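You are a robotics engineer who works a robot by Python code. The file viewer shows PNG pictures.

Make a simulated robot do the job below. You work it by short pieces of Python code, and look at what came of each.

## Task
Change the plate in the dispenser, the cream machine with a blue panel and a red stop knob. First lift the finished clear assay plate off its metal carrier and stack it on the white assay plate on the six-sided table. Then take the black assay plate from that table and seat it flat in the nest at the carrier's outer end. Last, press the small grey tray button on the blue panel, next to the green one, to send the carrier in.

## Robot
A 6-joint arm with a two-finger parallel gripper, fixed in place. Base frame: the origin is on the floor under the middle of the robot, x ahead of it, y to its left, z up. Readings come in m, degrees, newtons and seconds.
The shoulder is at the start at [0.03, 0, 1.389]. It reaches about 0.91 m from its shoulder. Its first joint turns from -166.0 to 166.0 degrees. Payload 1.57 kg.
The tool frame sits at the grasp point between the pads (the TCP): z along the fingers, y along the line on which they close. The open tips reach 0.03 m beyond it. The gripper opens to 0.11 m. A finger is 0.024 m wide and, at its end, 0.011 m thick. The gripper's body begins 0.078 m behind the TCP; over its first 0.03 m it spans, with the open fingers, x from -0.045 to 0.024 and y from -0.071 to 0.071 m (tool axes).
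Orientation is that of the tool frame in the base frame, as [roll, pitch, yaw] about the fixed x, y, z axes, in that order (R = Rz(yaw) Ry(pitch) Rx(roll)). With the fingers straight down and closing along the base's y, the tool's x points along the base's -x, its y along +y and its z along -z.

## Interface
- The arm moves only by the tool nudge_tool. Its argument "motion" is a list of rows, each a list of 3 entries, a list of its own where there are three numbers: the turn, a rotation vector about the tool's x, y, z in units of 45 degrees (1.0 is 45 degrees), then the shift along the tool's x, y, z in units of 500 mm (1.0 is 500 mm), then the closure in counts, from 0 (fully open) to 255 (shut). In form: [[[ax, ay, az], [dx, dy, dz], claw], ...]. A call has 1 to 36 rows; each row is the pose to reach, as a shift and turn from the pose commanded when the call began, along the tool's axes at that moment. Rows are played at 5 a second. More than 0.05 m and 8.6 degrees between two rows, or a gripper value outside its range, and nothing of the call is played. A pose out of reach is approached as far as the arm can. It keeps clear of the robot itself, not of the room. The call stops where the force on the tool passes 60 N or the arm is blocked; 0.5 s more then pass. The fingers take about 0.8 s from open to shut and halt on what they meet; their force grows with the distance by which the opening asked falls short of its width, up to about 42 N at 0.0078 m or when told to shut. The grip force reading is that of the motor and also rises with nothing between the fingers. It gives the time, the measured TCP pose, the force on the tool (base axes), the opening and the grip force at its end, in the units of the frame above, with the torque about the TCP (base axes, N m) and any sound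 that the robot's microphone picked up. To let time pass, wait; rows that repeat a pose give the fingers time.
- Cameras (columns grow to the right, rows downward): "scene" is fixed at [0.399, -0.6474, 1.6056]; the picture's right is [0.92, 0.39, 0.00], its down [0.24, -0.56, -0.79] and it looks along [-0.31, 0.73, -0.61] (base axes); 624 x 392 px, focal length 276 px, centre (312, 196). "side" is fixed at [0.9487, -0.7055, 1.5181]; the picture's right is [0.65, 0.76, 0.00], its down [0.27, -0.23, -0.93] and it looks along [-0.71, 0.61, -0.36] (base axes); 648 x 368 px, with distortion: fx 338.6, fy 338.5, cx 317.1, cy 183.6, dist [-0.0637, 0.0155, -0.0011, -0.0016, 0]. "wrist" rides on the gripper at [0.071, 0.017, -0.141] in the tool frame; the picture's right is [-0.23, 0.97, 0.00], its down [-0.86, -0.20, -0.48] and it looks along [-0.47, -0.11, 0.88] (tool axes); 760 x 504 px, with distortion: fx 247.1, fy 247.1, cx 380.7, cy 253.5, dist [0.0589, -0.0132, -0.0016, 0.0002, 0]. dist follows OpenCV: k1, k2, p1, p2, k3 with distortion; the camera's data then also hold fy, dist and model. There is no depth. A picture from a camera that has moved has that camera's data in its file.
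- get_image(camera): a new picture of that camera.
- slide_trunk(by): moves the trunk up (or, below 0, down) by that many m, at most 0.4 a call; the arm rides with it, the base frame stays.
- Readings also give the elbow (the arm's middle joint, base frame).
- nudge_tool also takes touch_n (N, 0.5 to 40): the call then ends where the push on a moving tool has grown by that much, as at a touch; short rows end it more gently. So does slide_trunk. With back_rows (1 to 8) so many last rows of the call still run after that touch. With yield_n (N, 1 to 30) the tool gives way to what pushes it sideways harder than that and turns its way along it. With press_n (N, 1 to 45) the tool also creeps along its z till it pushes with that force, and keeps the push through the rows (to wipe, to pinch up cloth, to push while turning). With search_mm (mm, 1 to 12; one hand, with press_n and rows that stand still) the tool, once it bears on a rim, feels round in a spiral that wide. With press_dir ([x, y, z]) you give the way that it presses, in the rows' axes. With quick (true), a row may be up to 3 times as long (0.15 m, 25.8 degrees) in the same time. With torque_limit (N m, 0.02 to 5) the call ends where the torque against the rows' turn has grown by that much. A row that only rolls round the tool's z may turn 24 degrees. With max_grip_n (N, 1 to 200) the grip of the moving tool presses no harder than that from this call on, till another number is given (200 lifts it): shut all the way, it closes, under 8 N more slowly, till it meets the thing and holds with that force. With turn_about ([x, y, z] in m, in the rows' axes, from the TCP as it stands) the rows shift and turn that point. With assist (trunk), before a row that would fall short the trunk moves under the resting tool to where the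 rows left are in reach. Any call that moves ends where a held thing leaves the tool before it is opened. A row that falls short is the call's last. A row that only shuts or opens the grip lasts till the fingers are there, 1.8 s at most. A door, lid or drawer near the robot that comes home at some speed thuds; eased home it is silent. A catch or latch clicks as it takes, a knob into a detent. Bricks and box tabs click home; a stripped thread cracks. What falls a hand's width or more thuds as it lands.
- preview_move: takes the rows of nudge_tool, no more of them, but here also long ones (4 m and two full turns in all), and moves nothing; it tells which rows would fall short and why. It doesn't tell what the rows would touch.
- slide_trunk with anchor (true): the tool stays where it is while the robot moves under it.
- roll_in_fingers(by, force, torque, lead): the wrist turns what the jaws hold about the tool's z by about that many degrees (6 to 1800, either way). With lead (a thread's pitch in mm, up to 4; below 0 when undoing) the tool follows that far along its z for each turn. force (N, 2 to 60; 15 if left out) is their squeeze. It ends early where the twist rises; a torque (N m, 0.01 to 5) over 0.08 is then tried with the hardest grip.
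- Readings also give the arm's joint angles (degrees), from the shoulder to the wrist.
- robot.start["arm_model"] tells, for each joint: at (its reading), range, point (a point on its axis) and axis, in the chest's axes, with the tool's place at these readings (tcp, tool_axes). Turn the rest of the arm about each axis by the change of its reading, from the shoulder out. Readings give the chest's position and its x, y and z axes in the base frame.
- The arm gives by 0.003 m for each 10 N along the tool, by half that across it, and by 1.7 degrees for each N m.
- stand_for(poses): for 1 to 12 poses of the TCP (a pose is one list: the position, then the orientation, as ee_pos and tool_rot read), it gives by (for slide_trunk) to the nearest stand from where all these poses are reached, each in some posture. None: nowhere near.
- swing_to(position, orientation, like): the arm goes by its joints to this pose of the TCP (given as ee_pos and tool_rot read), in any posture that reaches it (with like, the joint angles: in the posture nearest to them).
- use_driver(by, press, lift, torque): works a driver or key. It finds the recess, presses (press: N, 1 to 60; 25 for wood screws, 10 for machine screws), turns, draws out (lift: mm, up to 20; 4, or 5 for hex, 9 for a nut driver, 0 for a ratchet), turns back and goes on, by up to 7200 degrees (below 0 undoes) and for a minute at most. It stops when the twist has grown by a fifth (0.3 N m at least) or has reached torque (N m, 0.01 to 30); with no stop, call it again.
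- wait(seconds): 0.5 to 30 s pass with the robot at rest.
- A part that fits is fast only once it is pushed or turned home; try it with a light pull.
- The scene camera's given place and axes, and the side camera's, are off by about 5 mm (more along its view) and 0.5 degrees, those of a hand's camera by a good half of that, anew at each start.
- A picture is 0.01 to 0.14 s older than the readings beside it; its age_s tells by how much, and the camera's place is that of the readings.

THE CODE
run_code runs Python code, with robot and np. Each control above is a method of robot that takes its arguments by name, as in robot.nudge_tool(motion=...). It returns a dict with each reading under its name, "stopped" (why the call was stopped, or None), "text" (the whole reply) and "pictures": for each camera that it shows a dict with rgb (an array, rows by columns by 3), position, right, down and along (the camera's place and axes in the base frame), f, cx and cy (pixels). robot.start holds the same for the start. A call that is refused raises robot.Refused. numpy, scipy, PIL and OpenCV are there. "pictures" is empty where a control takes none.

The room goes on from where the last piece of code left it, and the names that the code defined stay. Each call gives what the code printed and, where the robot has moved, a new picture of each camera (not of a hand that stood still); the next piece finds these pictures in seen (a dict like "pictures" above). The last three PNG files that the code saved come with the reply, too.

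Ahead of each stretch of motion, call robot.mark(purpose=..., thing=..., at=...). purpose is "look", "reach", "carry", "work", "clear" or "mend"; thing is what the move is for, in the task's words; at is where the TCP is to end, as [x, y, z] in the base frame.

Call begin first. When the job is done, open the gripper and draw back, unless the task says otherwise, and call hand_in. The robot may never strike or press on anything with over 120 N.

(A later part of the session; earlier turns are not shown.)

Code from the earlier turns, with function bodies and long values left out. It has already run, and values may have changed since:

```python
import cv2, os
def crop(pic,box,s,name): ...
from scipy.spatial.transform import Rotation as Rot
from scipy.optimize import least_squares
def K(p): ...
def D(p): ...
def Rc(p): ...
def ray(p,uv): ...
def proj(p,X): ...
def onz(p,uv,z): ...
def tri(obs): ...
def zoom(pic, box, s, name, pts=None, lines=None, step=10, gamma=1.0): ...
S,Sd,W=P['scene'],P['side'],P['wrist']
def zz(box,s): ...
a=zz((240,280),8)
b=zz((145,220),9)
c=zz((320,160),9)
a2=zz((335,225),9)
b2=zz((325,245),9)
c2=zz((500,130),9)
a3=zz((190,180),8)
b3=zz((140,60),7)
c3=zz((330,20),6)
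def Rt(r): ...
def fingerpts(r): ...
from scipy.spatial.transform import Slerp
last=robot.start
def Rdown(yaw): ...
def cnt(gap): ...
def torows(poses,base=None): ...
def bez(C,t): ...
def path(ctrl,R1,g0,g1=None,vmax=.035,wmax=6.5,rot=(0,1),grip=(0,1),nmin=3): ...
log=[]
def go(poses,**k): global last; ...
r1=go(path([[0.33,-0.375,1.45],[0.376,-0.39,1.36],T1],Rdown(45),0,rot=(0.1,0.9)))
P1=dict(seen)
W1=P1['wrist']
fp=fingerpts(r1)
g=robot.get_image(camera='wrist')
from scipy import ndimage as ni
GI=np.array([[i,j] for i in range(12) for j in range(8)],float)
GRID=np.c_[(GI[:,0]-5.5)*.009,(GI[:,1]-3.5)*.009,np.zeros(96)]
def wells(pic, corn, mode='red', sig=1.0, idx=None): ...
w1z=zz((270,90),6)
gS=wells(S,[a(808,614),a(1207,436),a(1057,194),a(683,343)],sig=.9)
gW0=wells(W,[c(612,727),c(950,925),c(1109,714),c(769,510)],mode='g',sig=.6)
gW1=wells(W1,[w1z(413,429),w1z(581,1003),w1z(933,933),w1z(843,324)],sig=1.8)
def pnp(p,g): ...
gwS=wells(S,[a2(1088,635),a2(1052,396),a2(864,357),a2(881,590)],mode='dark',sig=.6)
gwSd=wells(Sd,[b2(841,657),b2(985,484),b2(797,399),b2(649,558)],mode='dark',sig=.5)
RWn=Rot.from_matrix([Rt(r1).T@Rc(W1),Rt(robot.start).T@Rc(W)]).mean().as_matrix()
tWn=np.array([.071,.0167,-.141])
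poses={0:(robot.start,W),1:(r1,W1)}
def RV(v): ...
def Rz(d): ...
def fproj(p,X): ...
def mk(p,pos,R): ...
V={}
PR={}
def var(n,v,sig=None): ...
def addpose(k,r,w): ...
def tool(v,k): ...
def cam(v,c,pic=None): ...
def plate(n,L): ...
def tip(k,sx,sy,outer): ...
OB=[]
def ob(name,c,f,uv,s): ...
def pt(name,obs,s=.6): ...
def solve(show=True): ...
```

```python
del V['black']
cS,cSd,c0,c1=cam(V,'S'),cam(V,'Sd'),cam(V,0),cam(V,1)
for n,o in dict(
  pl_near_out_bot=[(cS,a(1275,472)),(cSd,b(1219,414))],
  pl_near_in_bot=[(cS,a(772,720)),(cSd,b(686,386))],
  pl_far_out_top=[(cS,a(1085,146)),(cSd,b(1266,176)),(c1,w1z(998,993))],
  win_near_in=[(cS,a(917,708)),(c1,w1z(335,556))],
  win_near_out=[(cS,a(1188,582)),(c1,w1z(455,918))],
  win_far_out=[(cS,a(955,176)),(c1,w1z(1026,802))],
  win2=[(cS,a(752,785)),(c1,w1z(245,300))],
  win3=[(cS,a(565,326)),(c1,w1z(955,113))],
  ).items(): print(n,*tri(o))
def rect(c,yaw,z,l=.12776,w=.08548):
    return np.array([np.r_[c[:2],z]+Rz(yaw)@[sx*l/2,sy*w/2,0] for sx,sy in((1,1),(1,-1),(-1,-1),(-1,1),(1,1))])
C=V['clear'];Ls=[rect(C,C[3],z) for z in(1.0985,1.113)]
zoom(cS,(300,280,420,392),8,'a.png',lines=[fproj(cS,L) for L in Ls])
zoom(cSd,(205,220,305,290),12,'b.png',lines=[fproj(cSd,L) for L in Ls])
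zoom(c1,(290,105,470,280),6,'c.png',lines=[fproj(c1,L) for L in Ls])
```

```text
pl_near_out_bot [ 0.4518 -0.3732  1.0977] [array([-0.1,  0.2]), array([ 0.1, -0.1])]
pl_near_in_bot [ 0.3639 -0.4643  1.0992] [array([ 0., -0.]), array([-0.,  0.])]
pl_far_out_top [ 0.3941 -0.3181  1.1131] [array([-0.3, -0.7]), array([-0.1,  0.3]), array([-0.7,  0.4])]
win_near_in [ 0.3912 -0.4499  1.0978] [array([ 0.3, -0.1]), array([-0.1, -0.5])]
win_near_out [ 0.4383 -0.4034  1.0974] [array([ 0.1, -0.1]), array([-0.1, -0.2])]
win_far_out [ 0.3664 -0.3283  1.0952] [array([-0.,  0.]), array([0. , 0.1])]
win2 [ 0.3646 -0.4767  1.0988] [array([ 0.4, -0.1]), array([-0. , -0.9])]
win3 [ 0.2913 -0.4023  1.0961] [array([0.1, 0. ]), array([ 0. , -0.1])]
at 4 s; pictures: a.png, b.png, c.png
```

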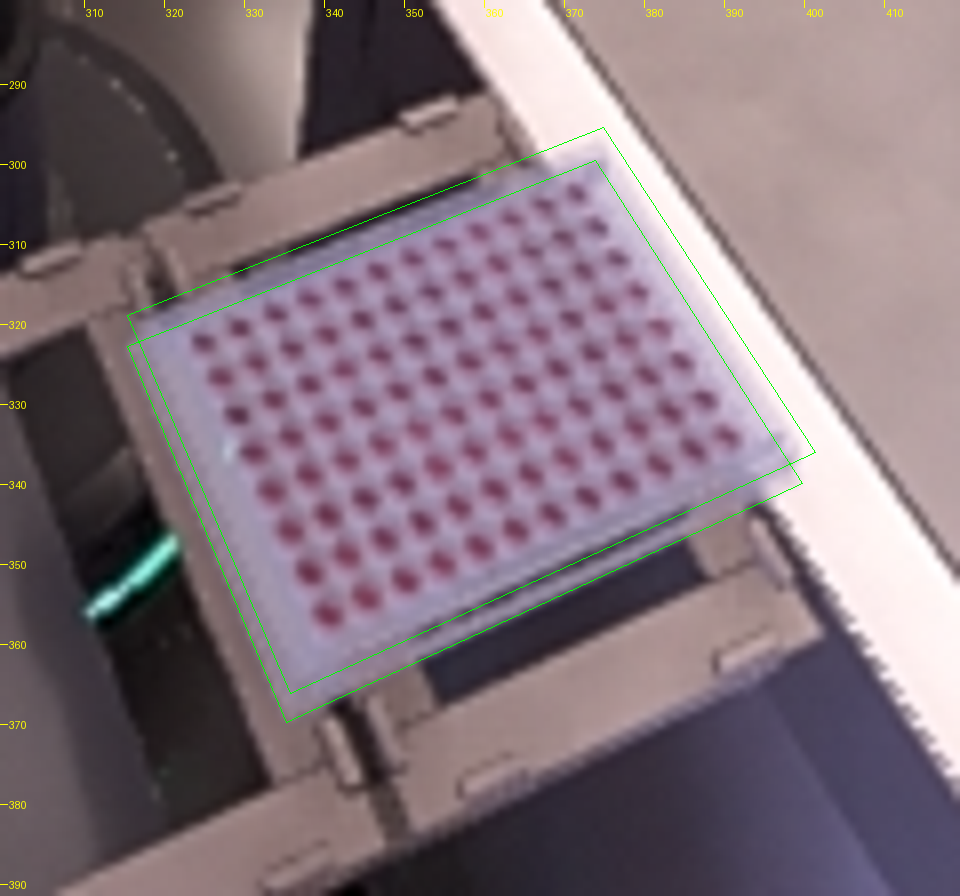

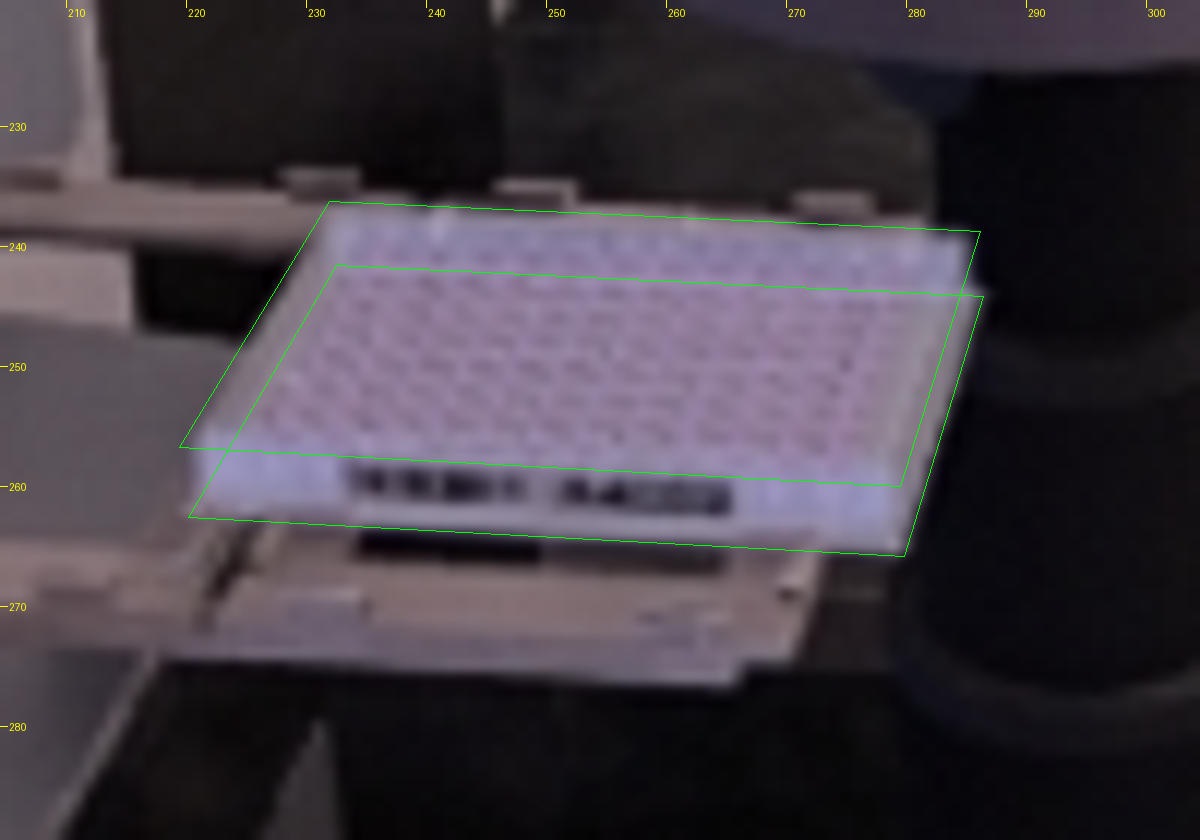

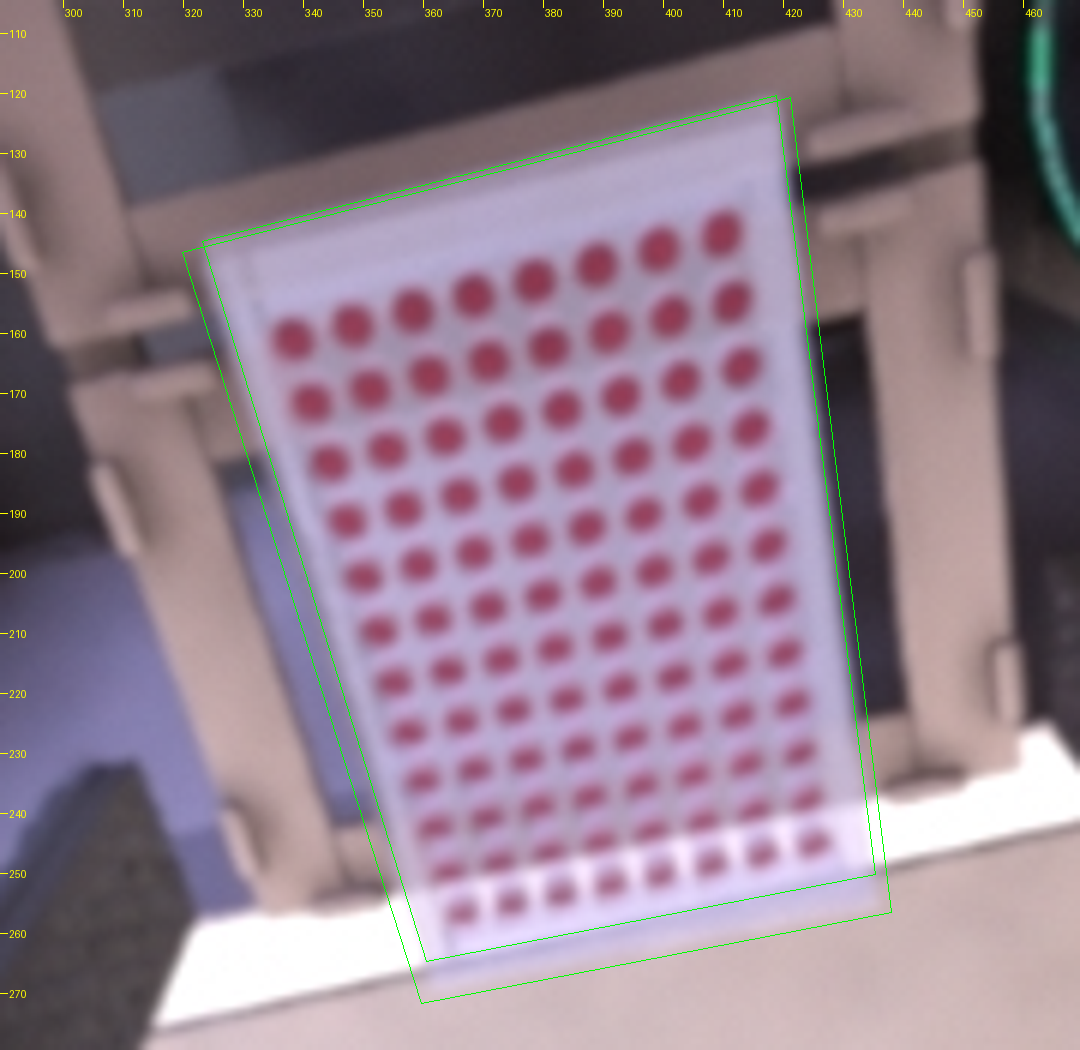

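```python
cmd=[np.array([0.3757,-0.3903,1.2001]),Rdown(45)]
def path(ctrl,R1,g0,g1=None,vmax=.035,wmax=6.5,rot=(0,1),grip=(0,1),nmin=3,start=None):
    p0,R0=cmd if start is None else start
    if g1 is None: g1=g0
    ts=np.linspace(0,1,400);pts=np.array([bez([p0]+list(ctrl),t) for t in ts])
    L=np.r_[0,np.cumsum(np.linalg.norm(np.diff(pts,axis=0),axis=1))]+ts*1e-9
    sl=Slerp([0,1],Rot.from_matrix([R0,R1]))
    for n in range(nmin,37):
        tt=np.arange(0,n+1)/n; s=.5-.5*np.cos(np.pi*tt)
        pp=np.array([np.interp(s*L[-1],L,pts[:,k]) for k in range(3)]).T
        q=np.clip((tt-rot[0])/(rot[1]-rot[0]),0,1); q=.5-.5*np.cos(np.pi*q); RR=sl(np.clip(q,0,1))
        gg=g0+(g1-g0)*np.clip((tt-grip[0])/(grip[1]-grip[0]),0,1)
        if np.linalg.norm(np.diff(pp,axis=0),axis=1).max()<=vmax and np.degrees((RR[1:]*RR[:-1].inv()).magnitude()).max()<=wmax: break
    return [(pp[i],RR[i].as_matrix(),gg[i]) for i in range(1,n+1)]
def go(ps,**k):
    global last,cmd
    r=robot.nudge_tool(motion=torows(ps,cmd),**k); last=r; log.append(r); print(r['text'])
    cmd=[np.array(ps[-1][0]),ps[-1][1]] if not r['stopped'] else [np.array(r['ee_pos']),Rt(r)]
    print('stopped:',r['stopped'],'cmd',cmd[0]); return r
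G1=np.array([0.3783,-0.3897,1.132])
robot.mark(purpose='reach',thing='clear assay plate',at=G1.tolist())
r2=go(path([G1+[0,0,.04],G1],Rdown(44.85),0,cnt(.101),vmax=.018,grip=(0,.6)))
```

```text
clock: 5.1
ee_pos: [0.3771, -0.3905, 1.1329]
tool_rot: [179.9, 0.0, -135.0]
contact_force: [-0.6, 0.7, 0.3]
wrist_torque: [0.01, 0.03, -0.03]
finger_gap: 0.1011
gripper_force: 0.1
joint angles: [48.3, 49.2, 0.0, 88.8, -12.9, 49.1, -106.3]
elbow: [0.2171, -0.213, 1.5857]
joints allow a turn about the tool's z of: [270.0, -60.0]
trunk travel left (down, up): [-0.382, 0.208]
chest position: [-0.0004, 0.0004, 1.3888]
chest axes: [[1.0, 0.0, 0.0], [0.0, 1.0, 0.0001], [0.0, -0.0001, 1.0]]
stopped: None cmd [ 0.3783 -0.3897  1.132 ]
at 5 s; pictures: scene, wrist, side
```

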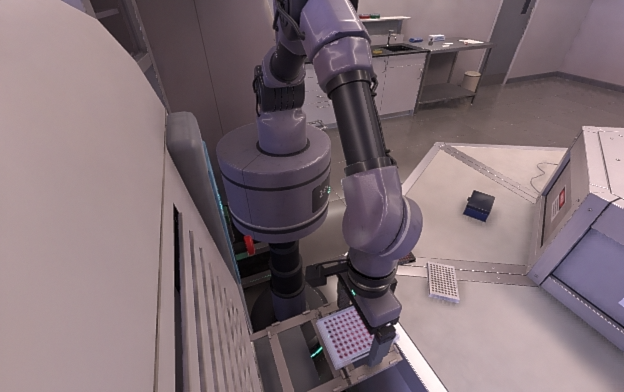

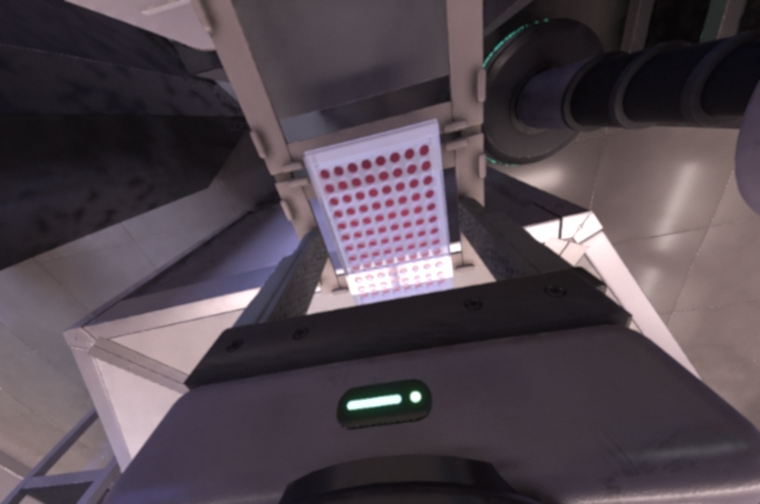

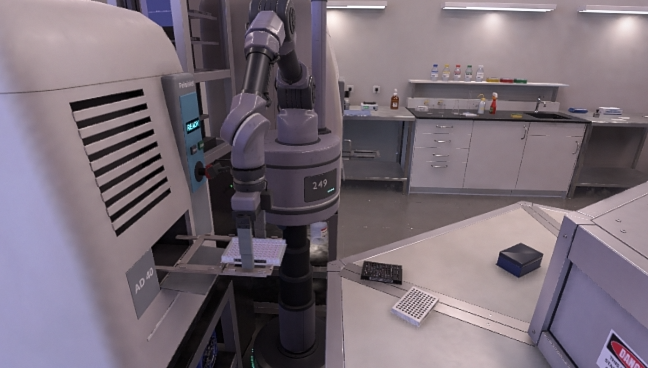

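```python
P2=dict(seen);W2=P2['wrist'];addpose(2,r2,W2)
CI=[0,88,95,7]
def autowells(pic,c_,X,mode='red',sig=2.,rad=4.,thr=.7):
    im=pic['rgb'].astype(float)
    f={'red':(im[...,0]-im[...,1])/(im[...,0]+im[...,1]+20),'dark':-im.mean(2),'g':-im[...,1],'rg':im[...,0]-im[...,1]}[mode]
    f=ni.gaussian_filter(f,sig)-ni.gaussian_filter(f,sig*2.5);co=ni.spline_filter(f)
    q=fproj(c_,X)
    for rd in(rad,1.5):
        o=np.arange(-rd,rd+.01,.1);XX,Y=np.meshgrid(o,o);out=[]
        for u,v in q:
            val=ni.map_coordinates(co,[v+Y,u+XX],prefilter=False);k=val.argmax();out.append([u+XX.flat[k],v+Y.flat[k]])
        out=np.array(out);q0=fproj(c_,X);H,m=cv2.findHomography(q0,out,cv2.RANSAC,thr);q=cv2.perspectiveTransform(q0[None],H)[0]
    return out,m[:,0]>0
gW2=autowells(W2,cam(V,2),plate('clear',GRID)(V));print(gW2[1].sum())
ob('clear',2,plate('clear',GRID[gW2[1]]),gW2[0][gW2[1]],.5)
solve(False)
for n in('W','tip','clear','white','p0','p1','p2'):print(n,V[n])
print(tool(V,2)[0],Rot.from_matrix(tool(V,2)[1]).as_euler('xyz',degrees=True))
zoom(W2,(260,100,520,320),5,'a.png')
zoom(P2['side'],(205,220,305,290),12,'b.png')
```

```text
82
W [-0.0066 -0.0002  0.0009 -0.217   0.254  -0.033 ]
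tip [0.0115 0.0292 0.0553 0.0107]
clear [ 0.3781 -0.3896  1.1102 44.7872]
white [ 0.5716 -0.0135  0.8739 97.2286]
p0 [-0.0006  0.0003 -0.0003  0.0369  0.0794  0.0274]
p1 [-0.0001 -0.0001  0.0003  0.0198 -0.0402  0.0124]
p2 [ 0.0006 -0.0002  0.0001  0.0185 -0.0419 -0.0136]
[ 0.378  -0.39    1.1328] [ 179.8323    0.0884 -134.9859]
at 5 s; pictures: a.png, b.png
```

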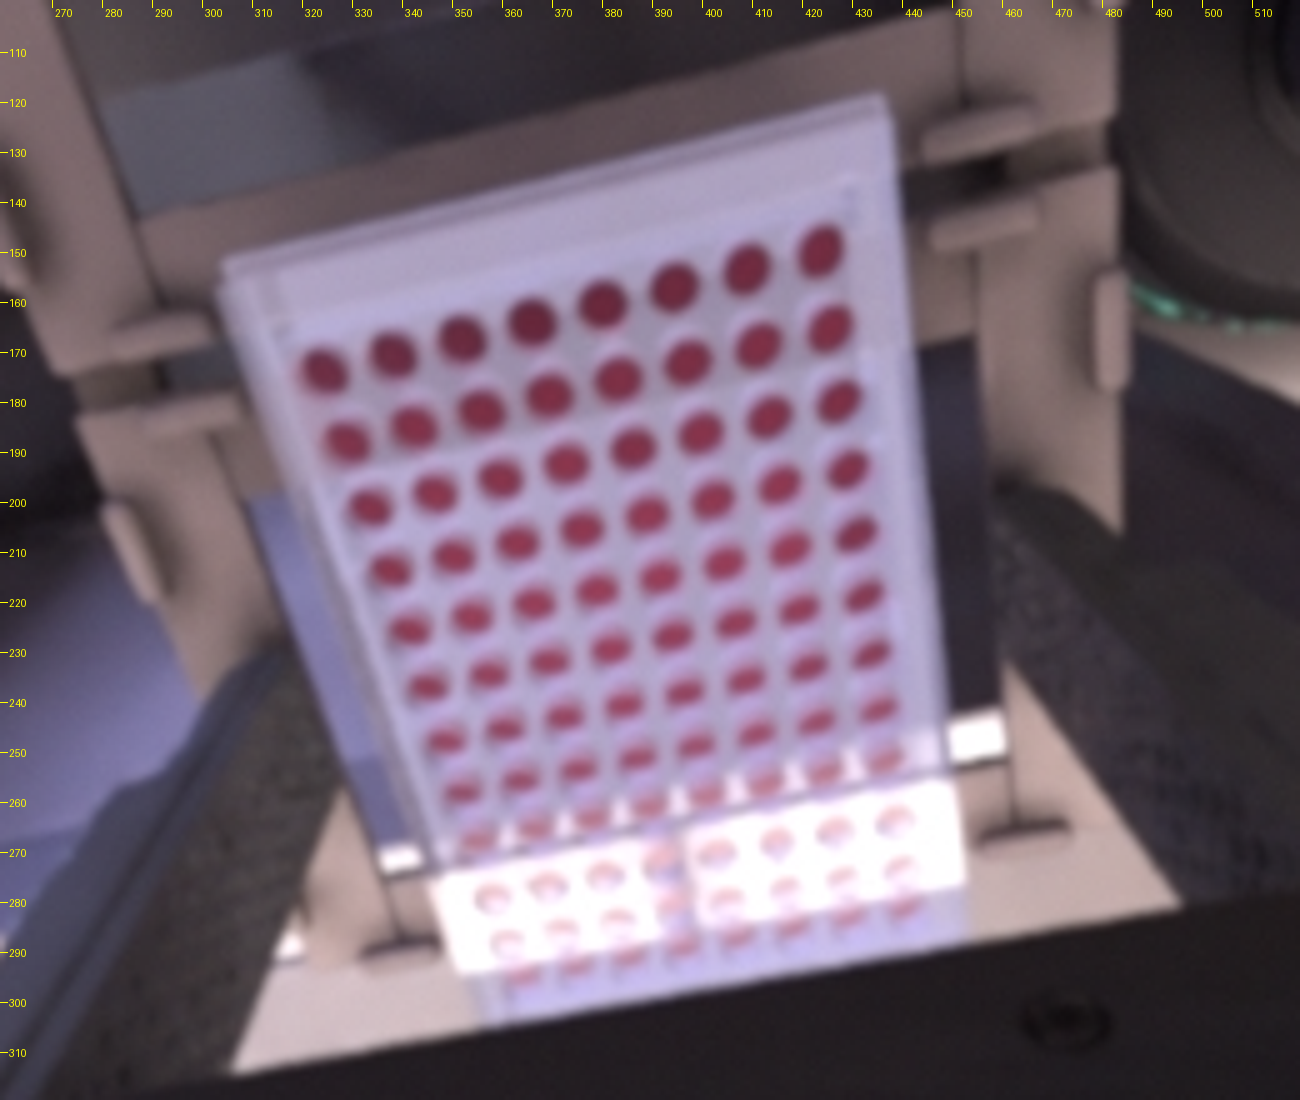

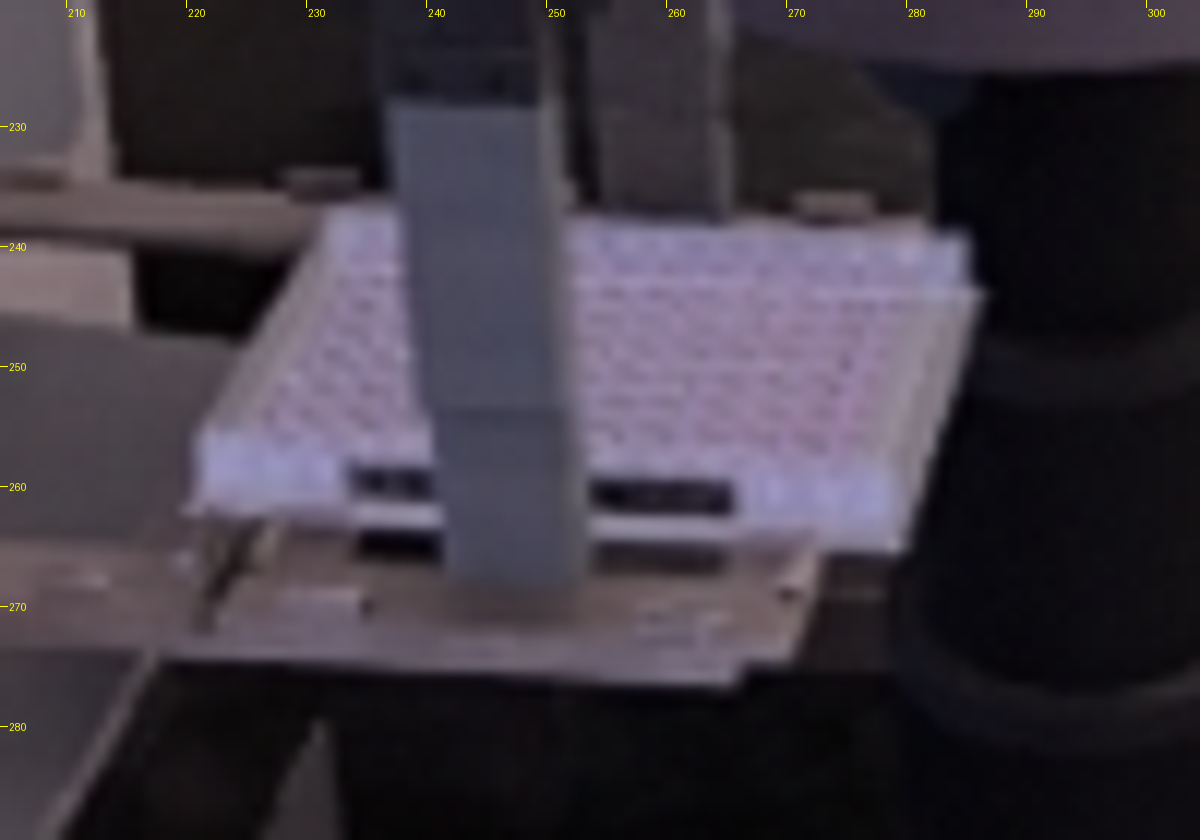

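```python
r3=go([(cmd[0],cmd[1],255)],max_grip_n=20)
cS,cSd=cam(V,'S'),cam(V,'Sd')
print('tower base corner',tri([(cS,np.array([529,276.])),(cSd,np.array([529,340.]))]),'top',tri([(cS,np.array([590,192.])),(cSd,np.array([565,217.]))]))
Wh=V['white'];H2=np.array([Wh[0],Wh[1],Wh[2]+0.0343+0.03])
up=path([cmd[0]+[0,0,.11],[0.40,-0.33,1.25],[0.56,-0.05,1.2],[H2[0],H2[1],1.1],H2],Rdown(97.2),255,vmax=.034,rot=(.2,.85))
for p,R,g_ in up: print(p,round(Rot.from_matrix(R).as_euler('xyz',degrees=True)[2]+180,1))
print(robot.preview_move(motion=torows(up,cmd))['text'])
```

```text
clock: 7.1
ee_pos: [0.3779, -0.389, 1.1313]
tool_rot: [180.0, 0.0, -135.0]
contact_force: [-0.4, -0.2, -0.2]
mean force: [0.13, 0.0, 0.09]
wrist_torque: [0.03, 0.05, 0.02]
finger_gap: 0.0848
gripper_force: 20.6
joint angles: [48.2, 49.2, 0.0, 88.8, -12.9, 49.1, -106.2]
elbow: [0.2171, -0.213, 1.5857]
joints allow a turn about the tool's z of: [270.0, -60.0]
trunk travel left (down, up): [-0.382, 0.208]
chest position: [-0.0004, 0.0005, 1.3888]
chest axes: [[1.0, 0.0, 0.0], [0.0, 1.0, 0.0], [0.0, 0.0, 1.0]]
stopped: None cmd [ 0.3783 -0.3897  1.132 ]
tower base corner (array([0.8326, 0.1187, 0.8493]), [array([-0.9,  1.8]), array([ 1.5, -2.1])]) top (array([0.8235, 0.1215, 1.1902]), [array([-0.3,  0.4]), array([ 0.3, -0.5])])
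[ 0.3783 -0.3897  1.1337] 44.8
[ 0.3783 -0.3896  1.1389] 44.8
[ 0.3785 -0.3891  1.1475] 44.8
[ 0.3791 -0.3877  1.1592] 44.8
[ 0.3808 -0.3839  1.1737] 44.8
[ 0.3846 -0.3755  1.1891] 44.8
[ 0.3916 -0.3611  1.2023] 45.2
[ 0.4013 -0.3417  1.211 ] 46.2
[ 0.4127 -0.3191  1.2153] 47.8
[ 0.4255 -0.2945  1.2161] 50.1
[ 0.4391 -0.2684  1.214 ] 52.9
[ 0.4533 -0.2413  1.2094] 56.2
[ 0.4679 -0.2137  1.2024] 59.8
[ 0.4826 -0.186   1.1932] 63.7
[ 0.4971 -0.1586  1.1817] 67.9
[ 0.5111 -0.132   1.1679] 72.1
[ 0.5244 -0.1069  1.1517] 76.3
[ 0.5364 -0.0839  1.133 ] 80.3
[ 0.5469 -0.0638  1.112 ] 84.1
[ 0.5554 -0.0472  1.0892] 87.6
[ 0.5618 -0.0345  1.0653] 90.6
[ 0.5661 -0.0257  1.0415] 93.1
[ 0.5688 -0.02    1.019 ] 95.1
[ 0.5703 -0.0167  0.9985] 96.4
[ 0.5711 -0.0149  0.9805] 97.1
[ 0.5714 -0.014   0.9655] 97.2
[ 0.5716 -0.0137  0.9537] 97.2
[ 0.5716 -0.0135  0.9451] 97.2
[ 0.5716 -0.0135  0.9399] 97.2
[ 0.5716 -0.0135  0.9382] 97.2
every row is in reach
at 7 s; pictures: scene, wrist, side
```

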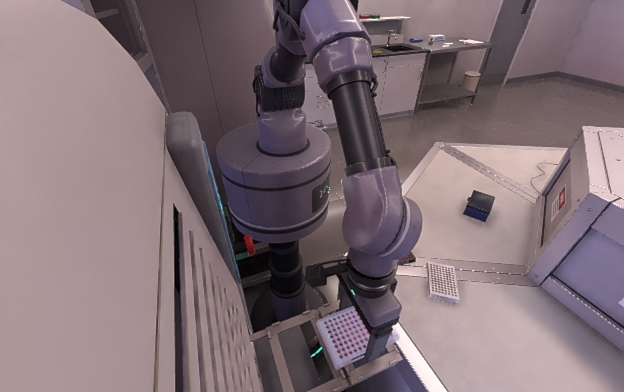

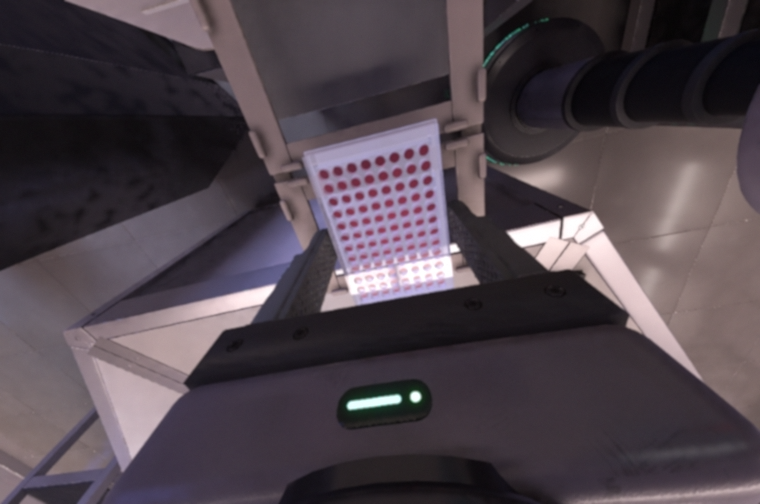

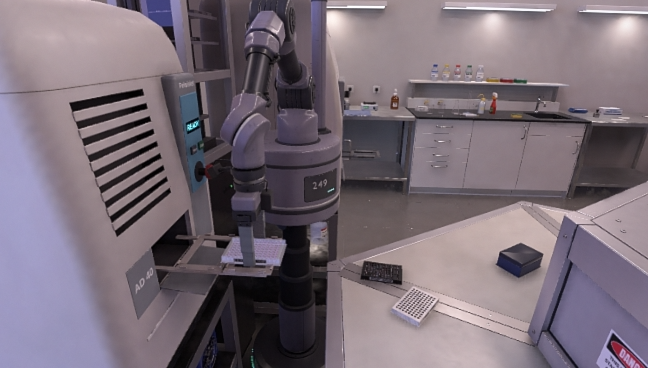

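```python
P3=dict(seen)
AM=robot.start['arm_model'];q0=np.array(AM['at']);AP=np.array(AM['point']);AA=np.array(AM['axis']);J=[0,1,3,4,5,6]
def fk(q,zc=1.3888,pts=False):
    R=np.eye(3);t=np.zeros(3);out=[]
    for j in J:
        out.append(R@AP[j]+t+[0,0,zc])
        Rj=RV(AA[j]/np.linalg.norm(AA[j])*(q[j]-q0[j]));t=t+R@(AP[j]-Rj@AP[j]);R=R@Rj
    p=R@np.array(AM['tcp'])+t+[0,0,zc];RR=R@np.array(AM['tool_axes']).T
    return (p,RR,np.array(out)) if pts else (p,RR)
def ik(p,R,q,zc=1.3888):
    q=np.array(q,float)
    def f(x):
        qq=q.copy();qq[J]=x;pp,RR=fk(qq,zc);return np.r_[(pp-p)*5,Rot.from_matrix(RR@R.T).as_rotvec(),(x-q[J])*1e-5]
    s=least_squares(f,q[J],method='lm');q[J]=s.x;return q,np.abs(s.fun[:6]).max()
def follow(ps,q,zc=1.3888,every=3):
    for i,(p,R,g_) in enumerate(ps):
        q,e=ik(p,R,q,zc)
        if i%every==0 or i==len(ps)-1: print(np.round(p,3),np.round(q,0),round(e,4))
    return q
print(fk(np.array(r3['joint angles']))[0])
q=follow(up,r3['joint angles'])
Bk=np.array([.4128,.0335,.893])
p2=path([H2+[0,0,.05],Bk+[0,0,.1],Bk],Rdown(37),0,start=(H2,Rdown(97.2)))
print();q=follow(p2,q,every=2)
p3=path([Bk+[0,0,.3],[.42,-.1,1.3],[.378,-.39,1.32],[.378,-.39,1.16]],Rdown(-45),0,start=(Bk,Rdown(37)),rot=(.2,.85))
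print();q=follow(p3,q)
```

```text
[ 0.3779 -0.3892  1.1314]
[ 0.378 -0.39   1.134] [  48.   49.    0.   89.  -13.   49. -106.] 0.0
[ 0.379 -0.388  1.159] [  48.   46.    0.   89.  -14.   52. -107.] 0.0
[ 0.392 -0.361  1.202] [  45.   40.    0.   91.  -15.   57. -105.] 0.0
[ 0.425 -0.294  1.216] [  37.   36.    0.   96.  -15.   56. -102.] 0.0
[ 0.468 -0.214  1.202] [  26.   37.    0.   97.  -14.   53. -100.] 0.0
[ 0.511 -0.132  1.168] [  15.   42.    0.   95.  -13.   50. -100.] 0.0
[ 0.547 -0.064  1.112] [   7.   51.    0.   89.  -12.   46. -103.] 0.0
[ 0.566 -0.026  1.042] [   3.   62.    0.   82.  -11.   42. -107.] 0.0
[ 0.571 -0.015  0.981] [   2.   71.    0.   76.  -10.   39. -109.] 0.0
[ 0.572 -0.014  0.945] [   1.   76.    0.   72.  -10.   37. -108.] 0.0
[ 0.572 -0.014  0.938] [   1.   77.    0.   71.  -10.   37. -108.] 0.0

[ 0.572 -0.013  0.941] [   1.   77.    0.   71.  -10.   37. -108.] 0.0
[ 0.563 -0.011  0.957] [   1.   73.    0.   76.   -9.   36. -102.] 0.0
[ 0.533 -0.002  0.97 ] [  0.  68.   0.  86.  -8.  30. -90.] 0.0
[0.49  0.011 0.972] [ -1.  65.   0.  97.  -5.  21. -74.] 0.0
[0.448 0.023 0.957] [ -3.  64.   0. 105.  -3.  12. -58.] 0.0
[0.421 0.031 0.929] [ -5.  68.   0. 108.  -1.   5. -44.] 0.0
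[0.413 0.033 0.903] [ -5.  72.   0. 106.  -1.   2. -35.] 0.0
[0.413 0.034 0.893] [ -5.  73.   0. 105.  -0.   2. -32.] 0.0

[0.413 0.033 0.895] [ -5.  73.   0. 105.  -0.   2. -32.] 0.0
[0.413 0.033 0.919] [ -5.  69.   0. 108.  -1.   3. -33.] 0.0
[0.413 0.03  0.97 ] [ -4.  61.   0. 114.  -2.   6. -34.] 0.0
[0.413 0.017 1.044] [ -2.  49.   0. 119.  -4.  14. -33.] 0.0
[ 0.413 -0.017  1.128] [  3.  35.   0. 122.  -7.  26. -30.] 0.0
[ 0.409 -0.082  1.205] [ 12.  25.   0. 120. -11.  41. -27.] 0.0
[ 0.403 -0.172  1.252] [ 25.  22.   0. 113. -14.  52. -25.] 0.0
[ 0.393 -0.266  1.264] [ 36.  26.   0. 104. -16.  59. -22.] 0.0
[ 0.384 -0.343  1.243] [ 44.  34.   0.  94. -16.  60. -19.] 0.0
[ 0.379 -0.382  1.199] [ 48.  41.   0.  90. -15.  57. -18.] 0.0
[ 0.378 -0.39   1.167] [ 48.  45.   0.  89. -14.  53. -17.] 0.0
[ 0.378 -0.39   1.16 ] [ 48.  46.   0.  89. -14.  53. -17.] 0.0
at 7 s; pictures: none, as the robot has not moved
```

```python
print('table corner',onz(cS,(340.3,260),.86), 'trunk bottom edge', onz(cSd,(293,227),1.0))
U=np.array([1,1,0])/2**.5;Vv=np.array([-1,1,0])/2**.5;Z=np.array([0,0,1.])
for dz in(0.15,):
    zc=1.3888-dz;print('dz',dz)
    q=ik(H2,Rdown(97.2),[1,55,0,85,-12,45,-108],zc)[0];print(q)
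    q=follow(p2,q,zc,every=5);q=follow(p3,q,zc,every=6)
    for tilt in(65,80):
        Rb=RV(Vv*tilt)@Rdown(-45);print('tilt',tilt,Rb[:,2])
        pb=V['grey']-Rb[:,2]*.03
        p4=path([[.378,-.39,1.28],pb+U*.12,pb],Rb,255,start=(np.array([.378,-.39,1.16]),Rdown(-45)),rot=(.2,.85))
        qq=follow(p4,q,zc,every=4);print(fk(qq,zc,True)[2])
```

```text
table corner [ 0.2532 -0.0548  0.86  ] trunk bottom edge [ 0.1921 -0.1461  1.    ]
dz 0.15
[   1.4323   56.6825    0.       82.4328  -12.4265   47.5666 -111.0586]
[ 0.572 -0.013  0.941] [   1.   56.    0.   83.  -12.   48. -110.] 0.0
[0.512 0.004 0.973] [ -0.  45.   0.  99. -11.  41. -86.] 0.0
[0.421 0.031 0.929] [ -5.  43.   0. 119.  -5.  20. -48.] 0.0
[0.413 0.034 0.893] [ -5.  49.   0. 119.  -4.  14. -36.] 0.0
[0.413 0.033 0.895] [ -5.  48.   0. 119.  -4.  14. -36.] 0.0
[0.413 0.03  0.97 ] [ -4.  36.   0. 122.  -6.  25. -39.] 0.0
[ 0.413 -0.017  1.128] [  3.  15.   0. 118. -15.  55. -37.] 0.0
[ 0.403 -0.172  1.252] [ 25.  11.   0.  99. -24.  83. -35.] 0.0
[ 0.384 -0.343  1.243] [ 44.  25.   0.  80. -26.  89. -29.] 0.0
[ 0.378 -0.39   1.167] [ 48.  33.   0.  81. -22.  78. -25.] 0.0
[ 0.378 -0.39   1.16 ] [ 48.  34.   0.  82. -22.  77. -25.] 0.0
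tilt 65 [-0.6409 -0.6409 -0.4226]
[ 0.378 -0.39   1.161] [ 48.  34.   0.  81. -22.  77. -25.] 0.0
[ 0.376 -0.389  1.188] [ 48.  32.   0.  79. -23.  81. -27.] 0.0
[ 0.357 -0.378  1.238] [ 45.  26.   0.  80. -35.  88. -23.] 0.0
[ 0.306 -0.36   1.282] [ 36.  18.   0.  90. -60.  95. -12.] 0.0
[ 0.241 -0.361  1.302] [ 32.  14.   0. 104. -84. 100.  -0.] 0.0
[ 0.198 -0.384  1.307] [ 35.  14.   0. 112. -95. 100.   5.] 0.0
[ 0.185 -0.396  1.307] [ 38.  13.   0. 112. -95.  97.   6.] 0.0
[[ 0.03    0.      1.0769]
 [ 0.03    0.      1.2388]
 [ 0.12   -0.0696  1.5646]
 [ 0.202  -0.1331  1.5352]
 [ 0.3405 -0.2402  1.4096]
 [ 0.2956 -0.285   1.38  ]]
tilt 80 [-0.6964 -0.6964 -0.1736]
[ 0.378 -0.39   1.161] [ 48.  34.   0.  81. -22.  77. -25.] 0.0
[ 0.377 -0.389  1.179] [ 48.  32.   0.  80. -23.  80. -26.] 0.0
[ 0.368 -0.383  1.217] [ 46.  29.   0.  79. -30.  86. -25.] 0.0
[ 0.338 -0.368  1.259] [ 39.  23.   0.  84. -51.  91. -15.] 0.0
[ 0.287 -0.356  1.286] [ 31.  19.   0.  97. -77. 100.  -3.] 0.0
[ 0.235 -0.363  1.297] [ 29.  19.   0. 109. -99. 109.   7.] 0.0
[ 0.201 -0.382  1.299] [  32.   21.    0.  116. -110.  112.   12.] 0.0
[ 0.187 -0.394  1.299] [  35.   20.    0.  117. -111.  109.   13.] 0.0
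[ 0.186 -0.394  1.299] [  35.   20.    0.  117. -111.  109.   13.] 0.0
[[ 0.03    0.      1.0769]
 [ 0.03    0.      1.2388]
 [ 0.1557 -0.0869  1.5482]
 [ 0.2346 -0.1415  1.499 ]
 [ 0.3556 -0.225   1.3416]
 [ 0.3069 -0.2738  1.3295]]
at 7 s; pictures: none, as the robot has not moved
```

```python
for c_,uv in((cSd,(245,160)),(cSd,(341,160)),(cS,(331,160)),(cS,(217,160))):
    d=ray(c_,uv)[:2];d/=np.linalg.norm(d);print('trunk radius',abs(c_['position'][0]*d[1]-c_['position'][1]*d[0]))
robot.mark(purpose='carry',thing='clear assay plate',at=[float(Wh[0]),float(Wh[1]),0.908])
H2a=np.array([Wh[0],Wh[1],1.14])
r4=go(path([cmd[0]+[0,0,.10],[0.385,-0.37,1.21],[0.55,-0.06,1.2],[H2[0],H2[1],1.18],H2a],Rdown(97.2),255,vmax=.032,rot=(.2,.95)))
```

```text
trunk radius 0.16880810473841962
trunk radius 0.17666334572045
trunk radius 0.17579637753720212
trunk radius 0.16847471696111144
clock: 12.2
ee_pos: [0.5703, -0.0116, 1.1403]
tool_rot: [180.0, 0.1, -82.9]
contact_force: [0.0, -0.1, 0.0]
wrist_torque: [0.02, 0.04, 0.0]
finger_gap: 0.0847
gripper_force: 19.6
joint angles: [1.3, 50.6, 0.0, 83.8, -13.9, 53.2, -112.6]
elbow: [0.3192, -0.0033, 1.5747]
joints allow a turn about the tool's z of: [280.0, -60.0]
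trunk travel left (down, up): [-0.382, 0.208]
chest position: [-0.0004, 0.0004, 1.3888]
chest axes: [[1.0, 0.0, 0.0], [0.0, 1.0, 0.0001], [0.0, -0.0001, 1.0]]
stopped: None cmd [ 0.5716 -0.0135  1.14  ]
at 12 s; pictures: scene, wrist, side
```

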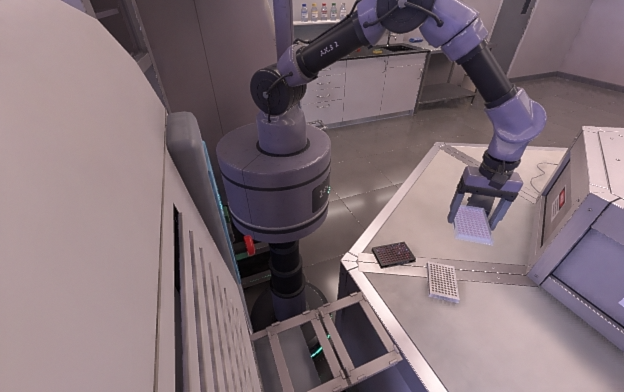

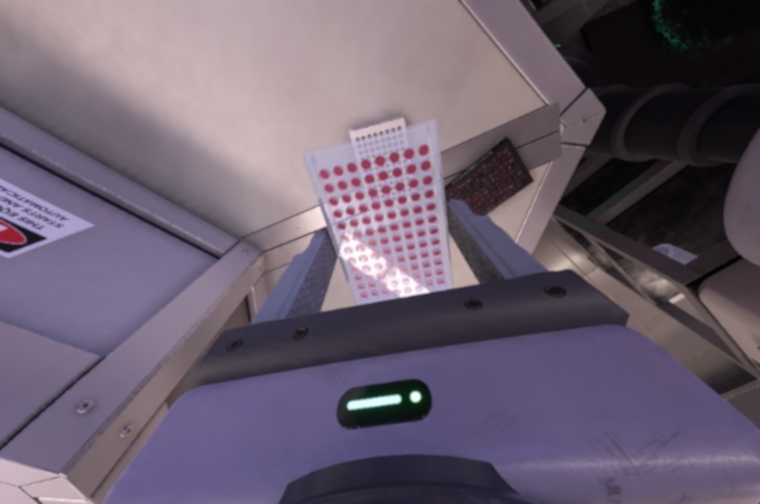

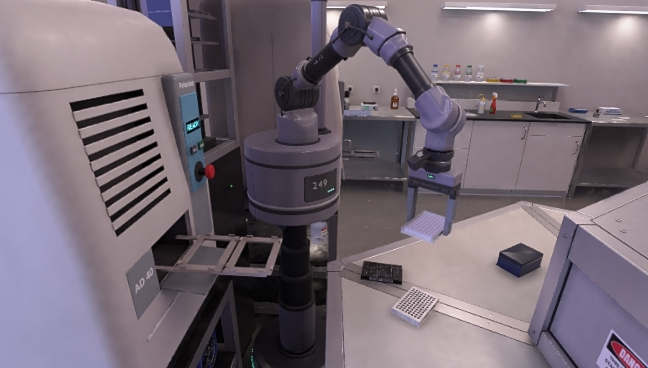

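```python
P4=dict(seen);W4=P4['wrist'];addpose(4,r4,W4)
t,R=tool(V,2)
var('held',np.r_[R.T@(V['clear'][:3]-t),0,0,0])
RH0=Rdown(0).T
def held(k,L,n='held'):
    def f(v):
        t,R=tool(v,k);return t+(v[n][:3]+np.atleast_2d(L)@(RV(v[n][3:])@RH0).T)@R.T
    return f
g4=autowells(W4,cam(V,4),held(4,GRID)(V));print(g4[1].sum())
ob('held',4,held(4,GRID[g4[1]]),g4[0][g4[1]],.5)
gw4=autowells(W4,cam(V,4),plate('white',GRID[:32])(V),mode='dark',sig=1.,rad=2.5);print(gw4[1].sum())
zoom(W4,(335,105,425,195),12,'a.png',gw4[0][gw4[1]],lines=[fproj(cam(V,4),rect(V['white'],V['white'][3],V['white'][2],.125,.0825))])
zoom(P4['scene'],(240,280,420,392),8,'b.png')
zoom(P4['scene'],(435,180,525,260),12,'c.png',fproj(cam(V,'S'),held(4,GRID[CI])(V)))
```

```text
83
27
at 12 s; pictures: a.png, b.png, c.png
```

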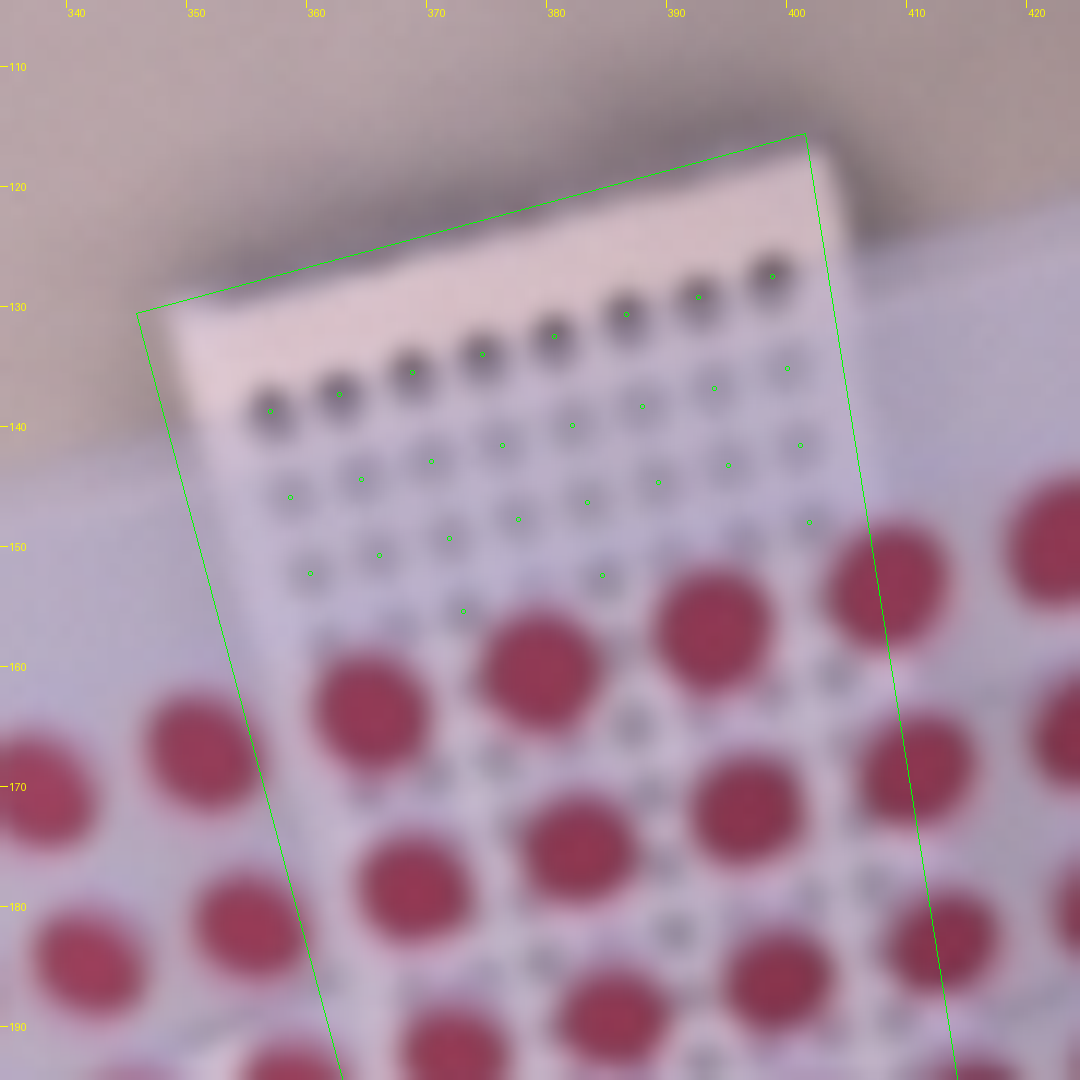

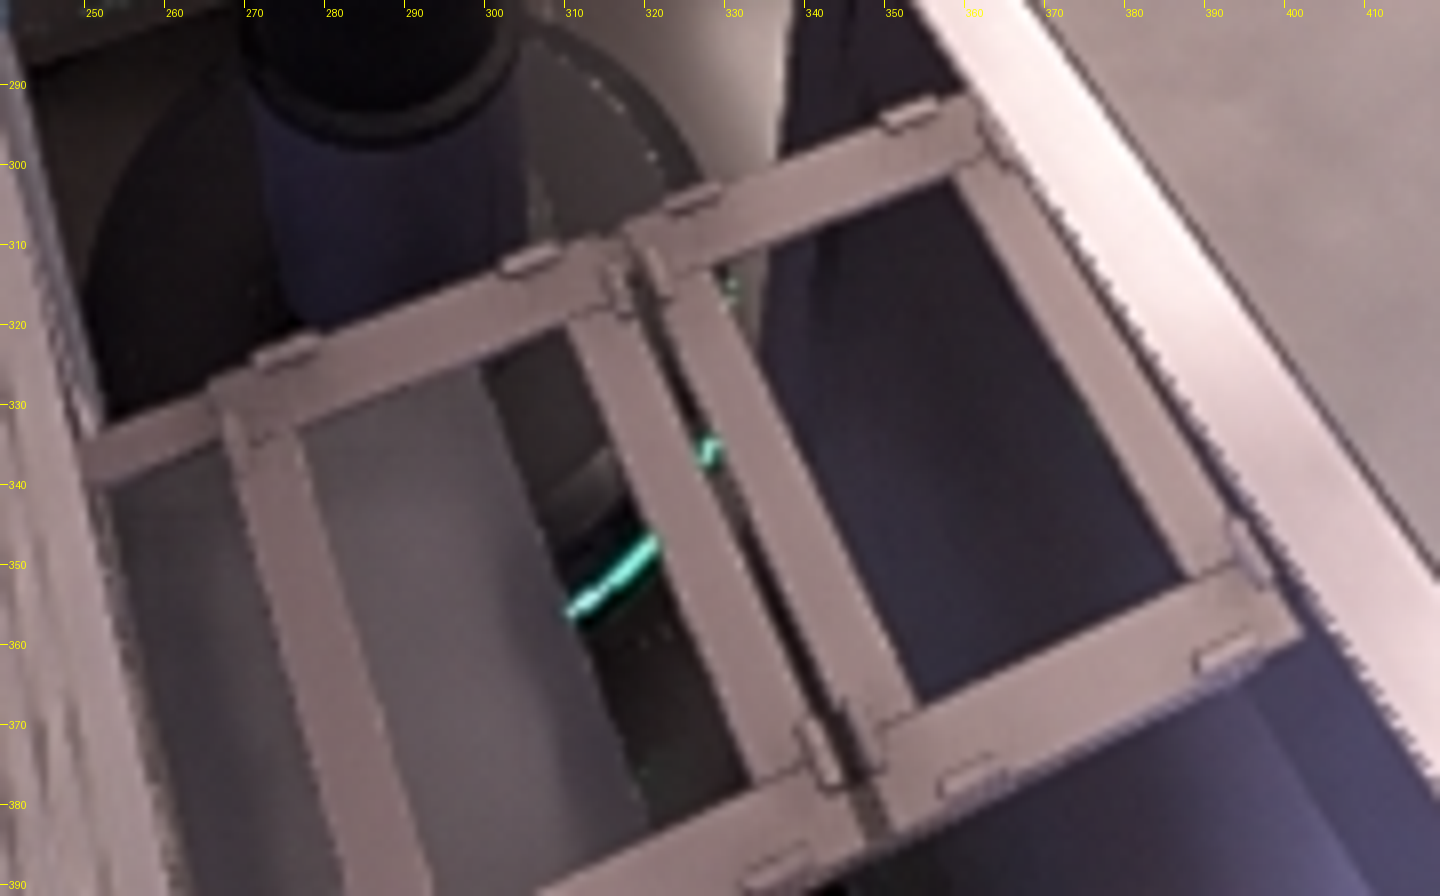

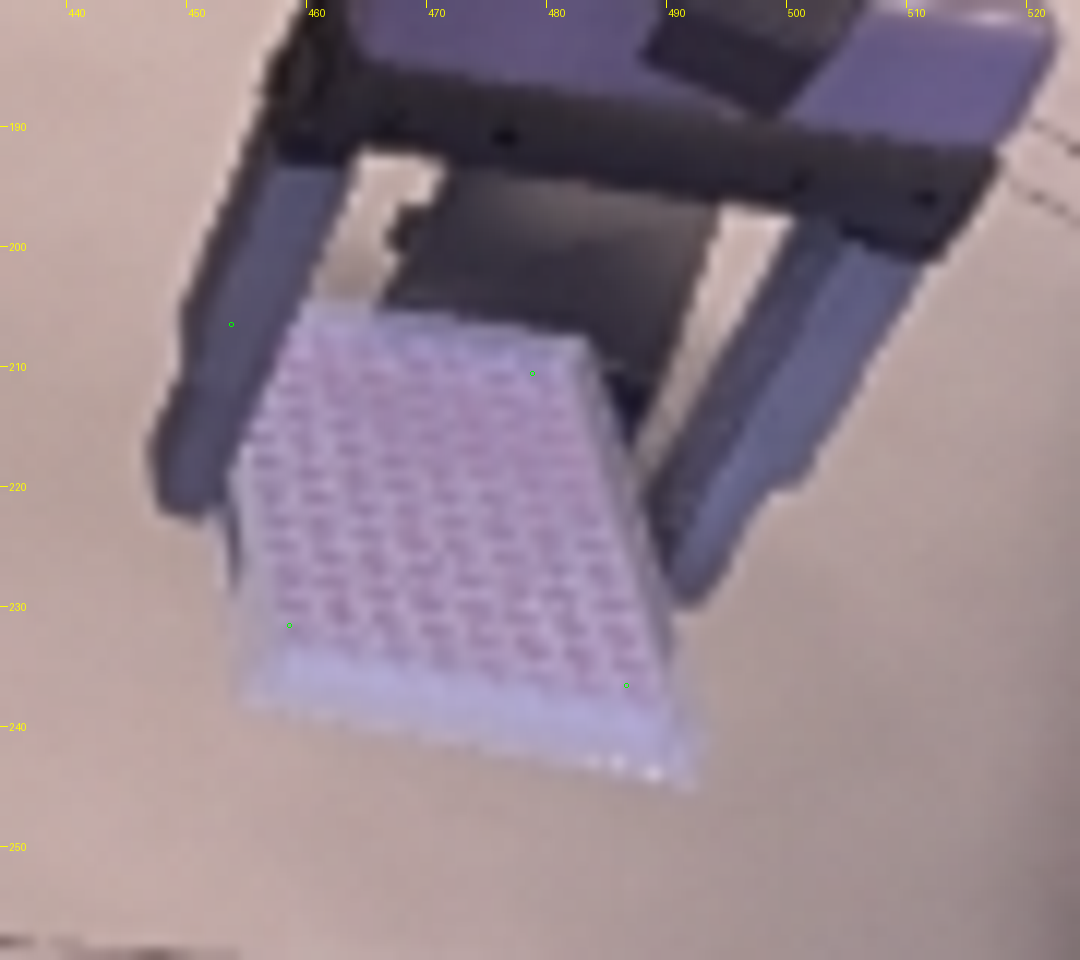

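```python
m=gw4[1].copy();m[24:]=False
ob('white',4,plate('white',GRID[:32][m]),gw4[0][m],.4)
g4s=autowells(P4['scene'],cam(V,'S'),held(4,GRID[:56])(V),mode='g',sig=.55,rad=1.2,thr=.4);print(g4s[1].sum())
m=g4s[1].copy();m[:8]=False
ob('held','S',held(4,GRID[:56][m]),g4s[0][m],2)
solve(False)
for n in('S','Sd','W','tip','clear','white','held','p0','p1','p2','p4'):print(n,V[n])
c4=cam(V,4)
zoom(W4,(430,80,620,230),7,'a.png',fproj(c4,np.array([V[n] for n in('k1','k2','k3','k4','t1','t2')])))
def box(l,w,z): return np.array([[sx*l/2,sy*w/2,z] for sx,sy in((1,1),(1,-1),(-1,-1),(-1,1),(1,1))])
BX=[box(.125,.0825,.003),box(.12776,.08548,-.0115)]
zoom(P4['side'],(390,190,470,255),12,'b.png',lines=[fproj(cam(V,'Sd'),held(4,L)(V)) for L in BX])
zoom(P4['scene'],(435,180,525,260),12,'c.png',g4s[0][m],lines=[fproj(cam(V,'S'),held(4,L)(V)) for L in BX])
```

```text
48
S [ 0.0001  0.0022 -0.     -0.1236 -0.1346 -0.0135]
Sd [ 0.004   0.0045  0.0037 -0.2643  0.2772 -0.1356]
W [-0.0067 -0.0002  0.0006 -0.241   0.3009 -0.1819]
tip [0.0115 0.029  0.0553 0.0107]
clear [ 0.3779 -0.3893  1.1107 44.9529]
white [ 0.5689 -0.0133  0.876  97.4086]
held [-0.      0.      0.0214  0.0036  0.3349  0.065 ]
p0 [-0.0007  0.0001 -0.0002  0.0584  0.073   0.0376]
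p1 [-0.0002  0.0002  0.0004  0.0266 -0.0369  0.02  ]
p2 [ 0.0005  0.      0.0003  0.021  -0.0398 -0.008 ]
p4 [ 0.0003 -0.0004 -0.0004 -0.0056 -0.0274  0.0005]
at 12 s; pictures: a.png, b.png, c.png
```

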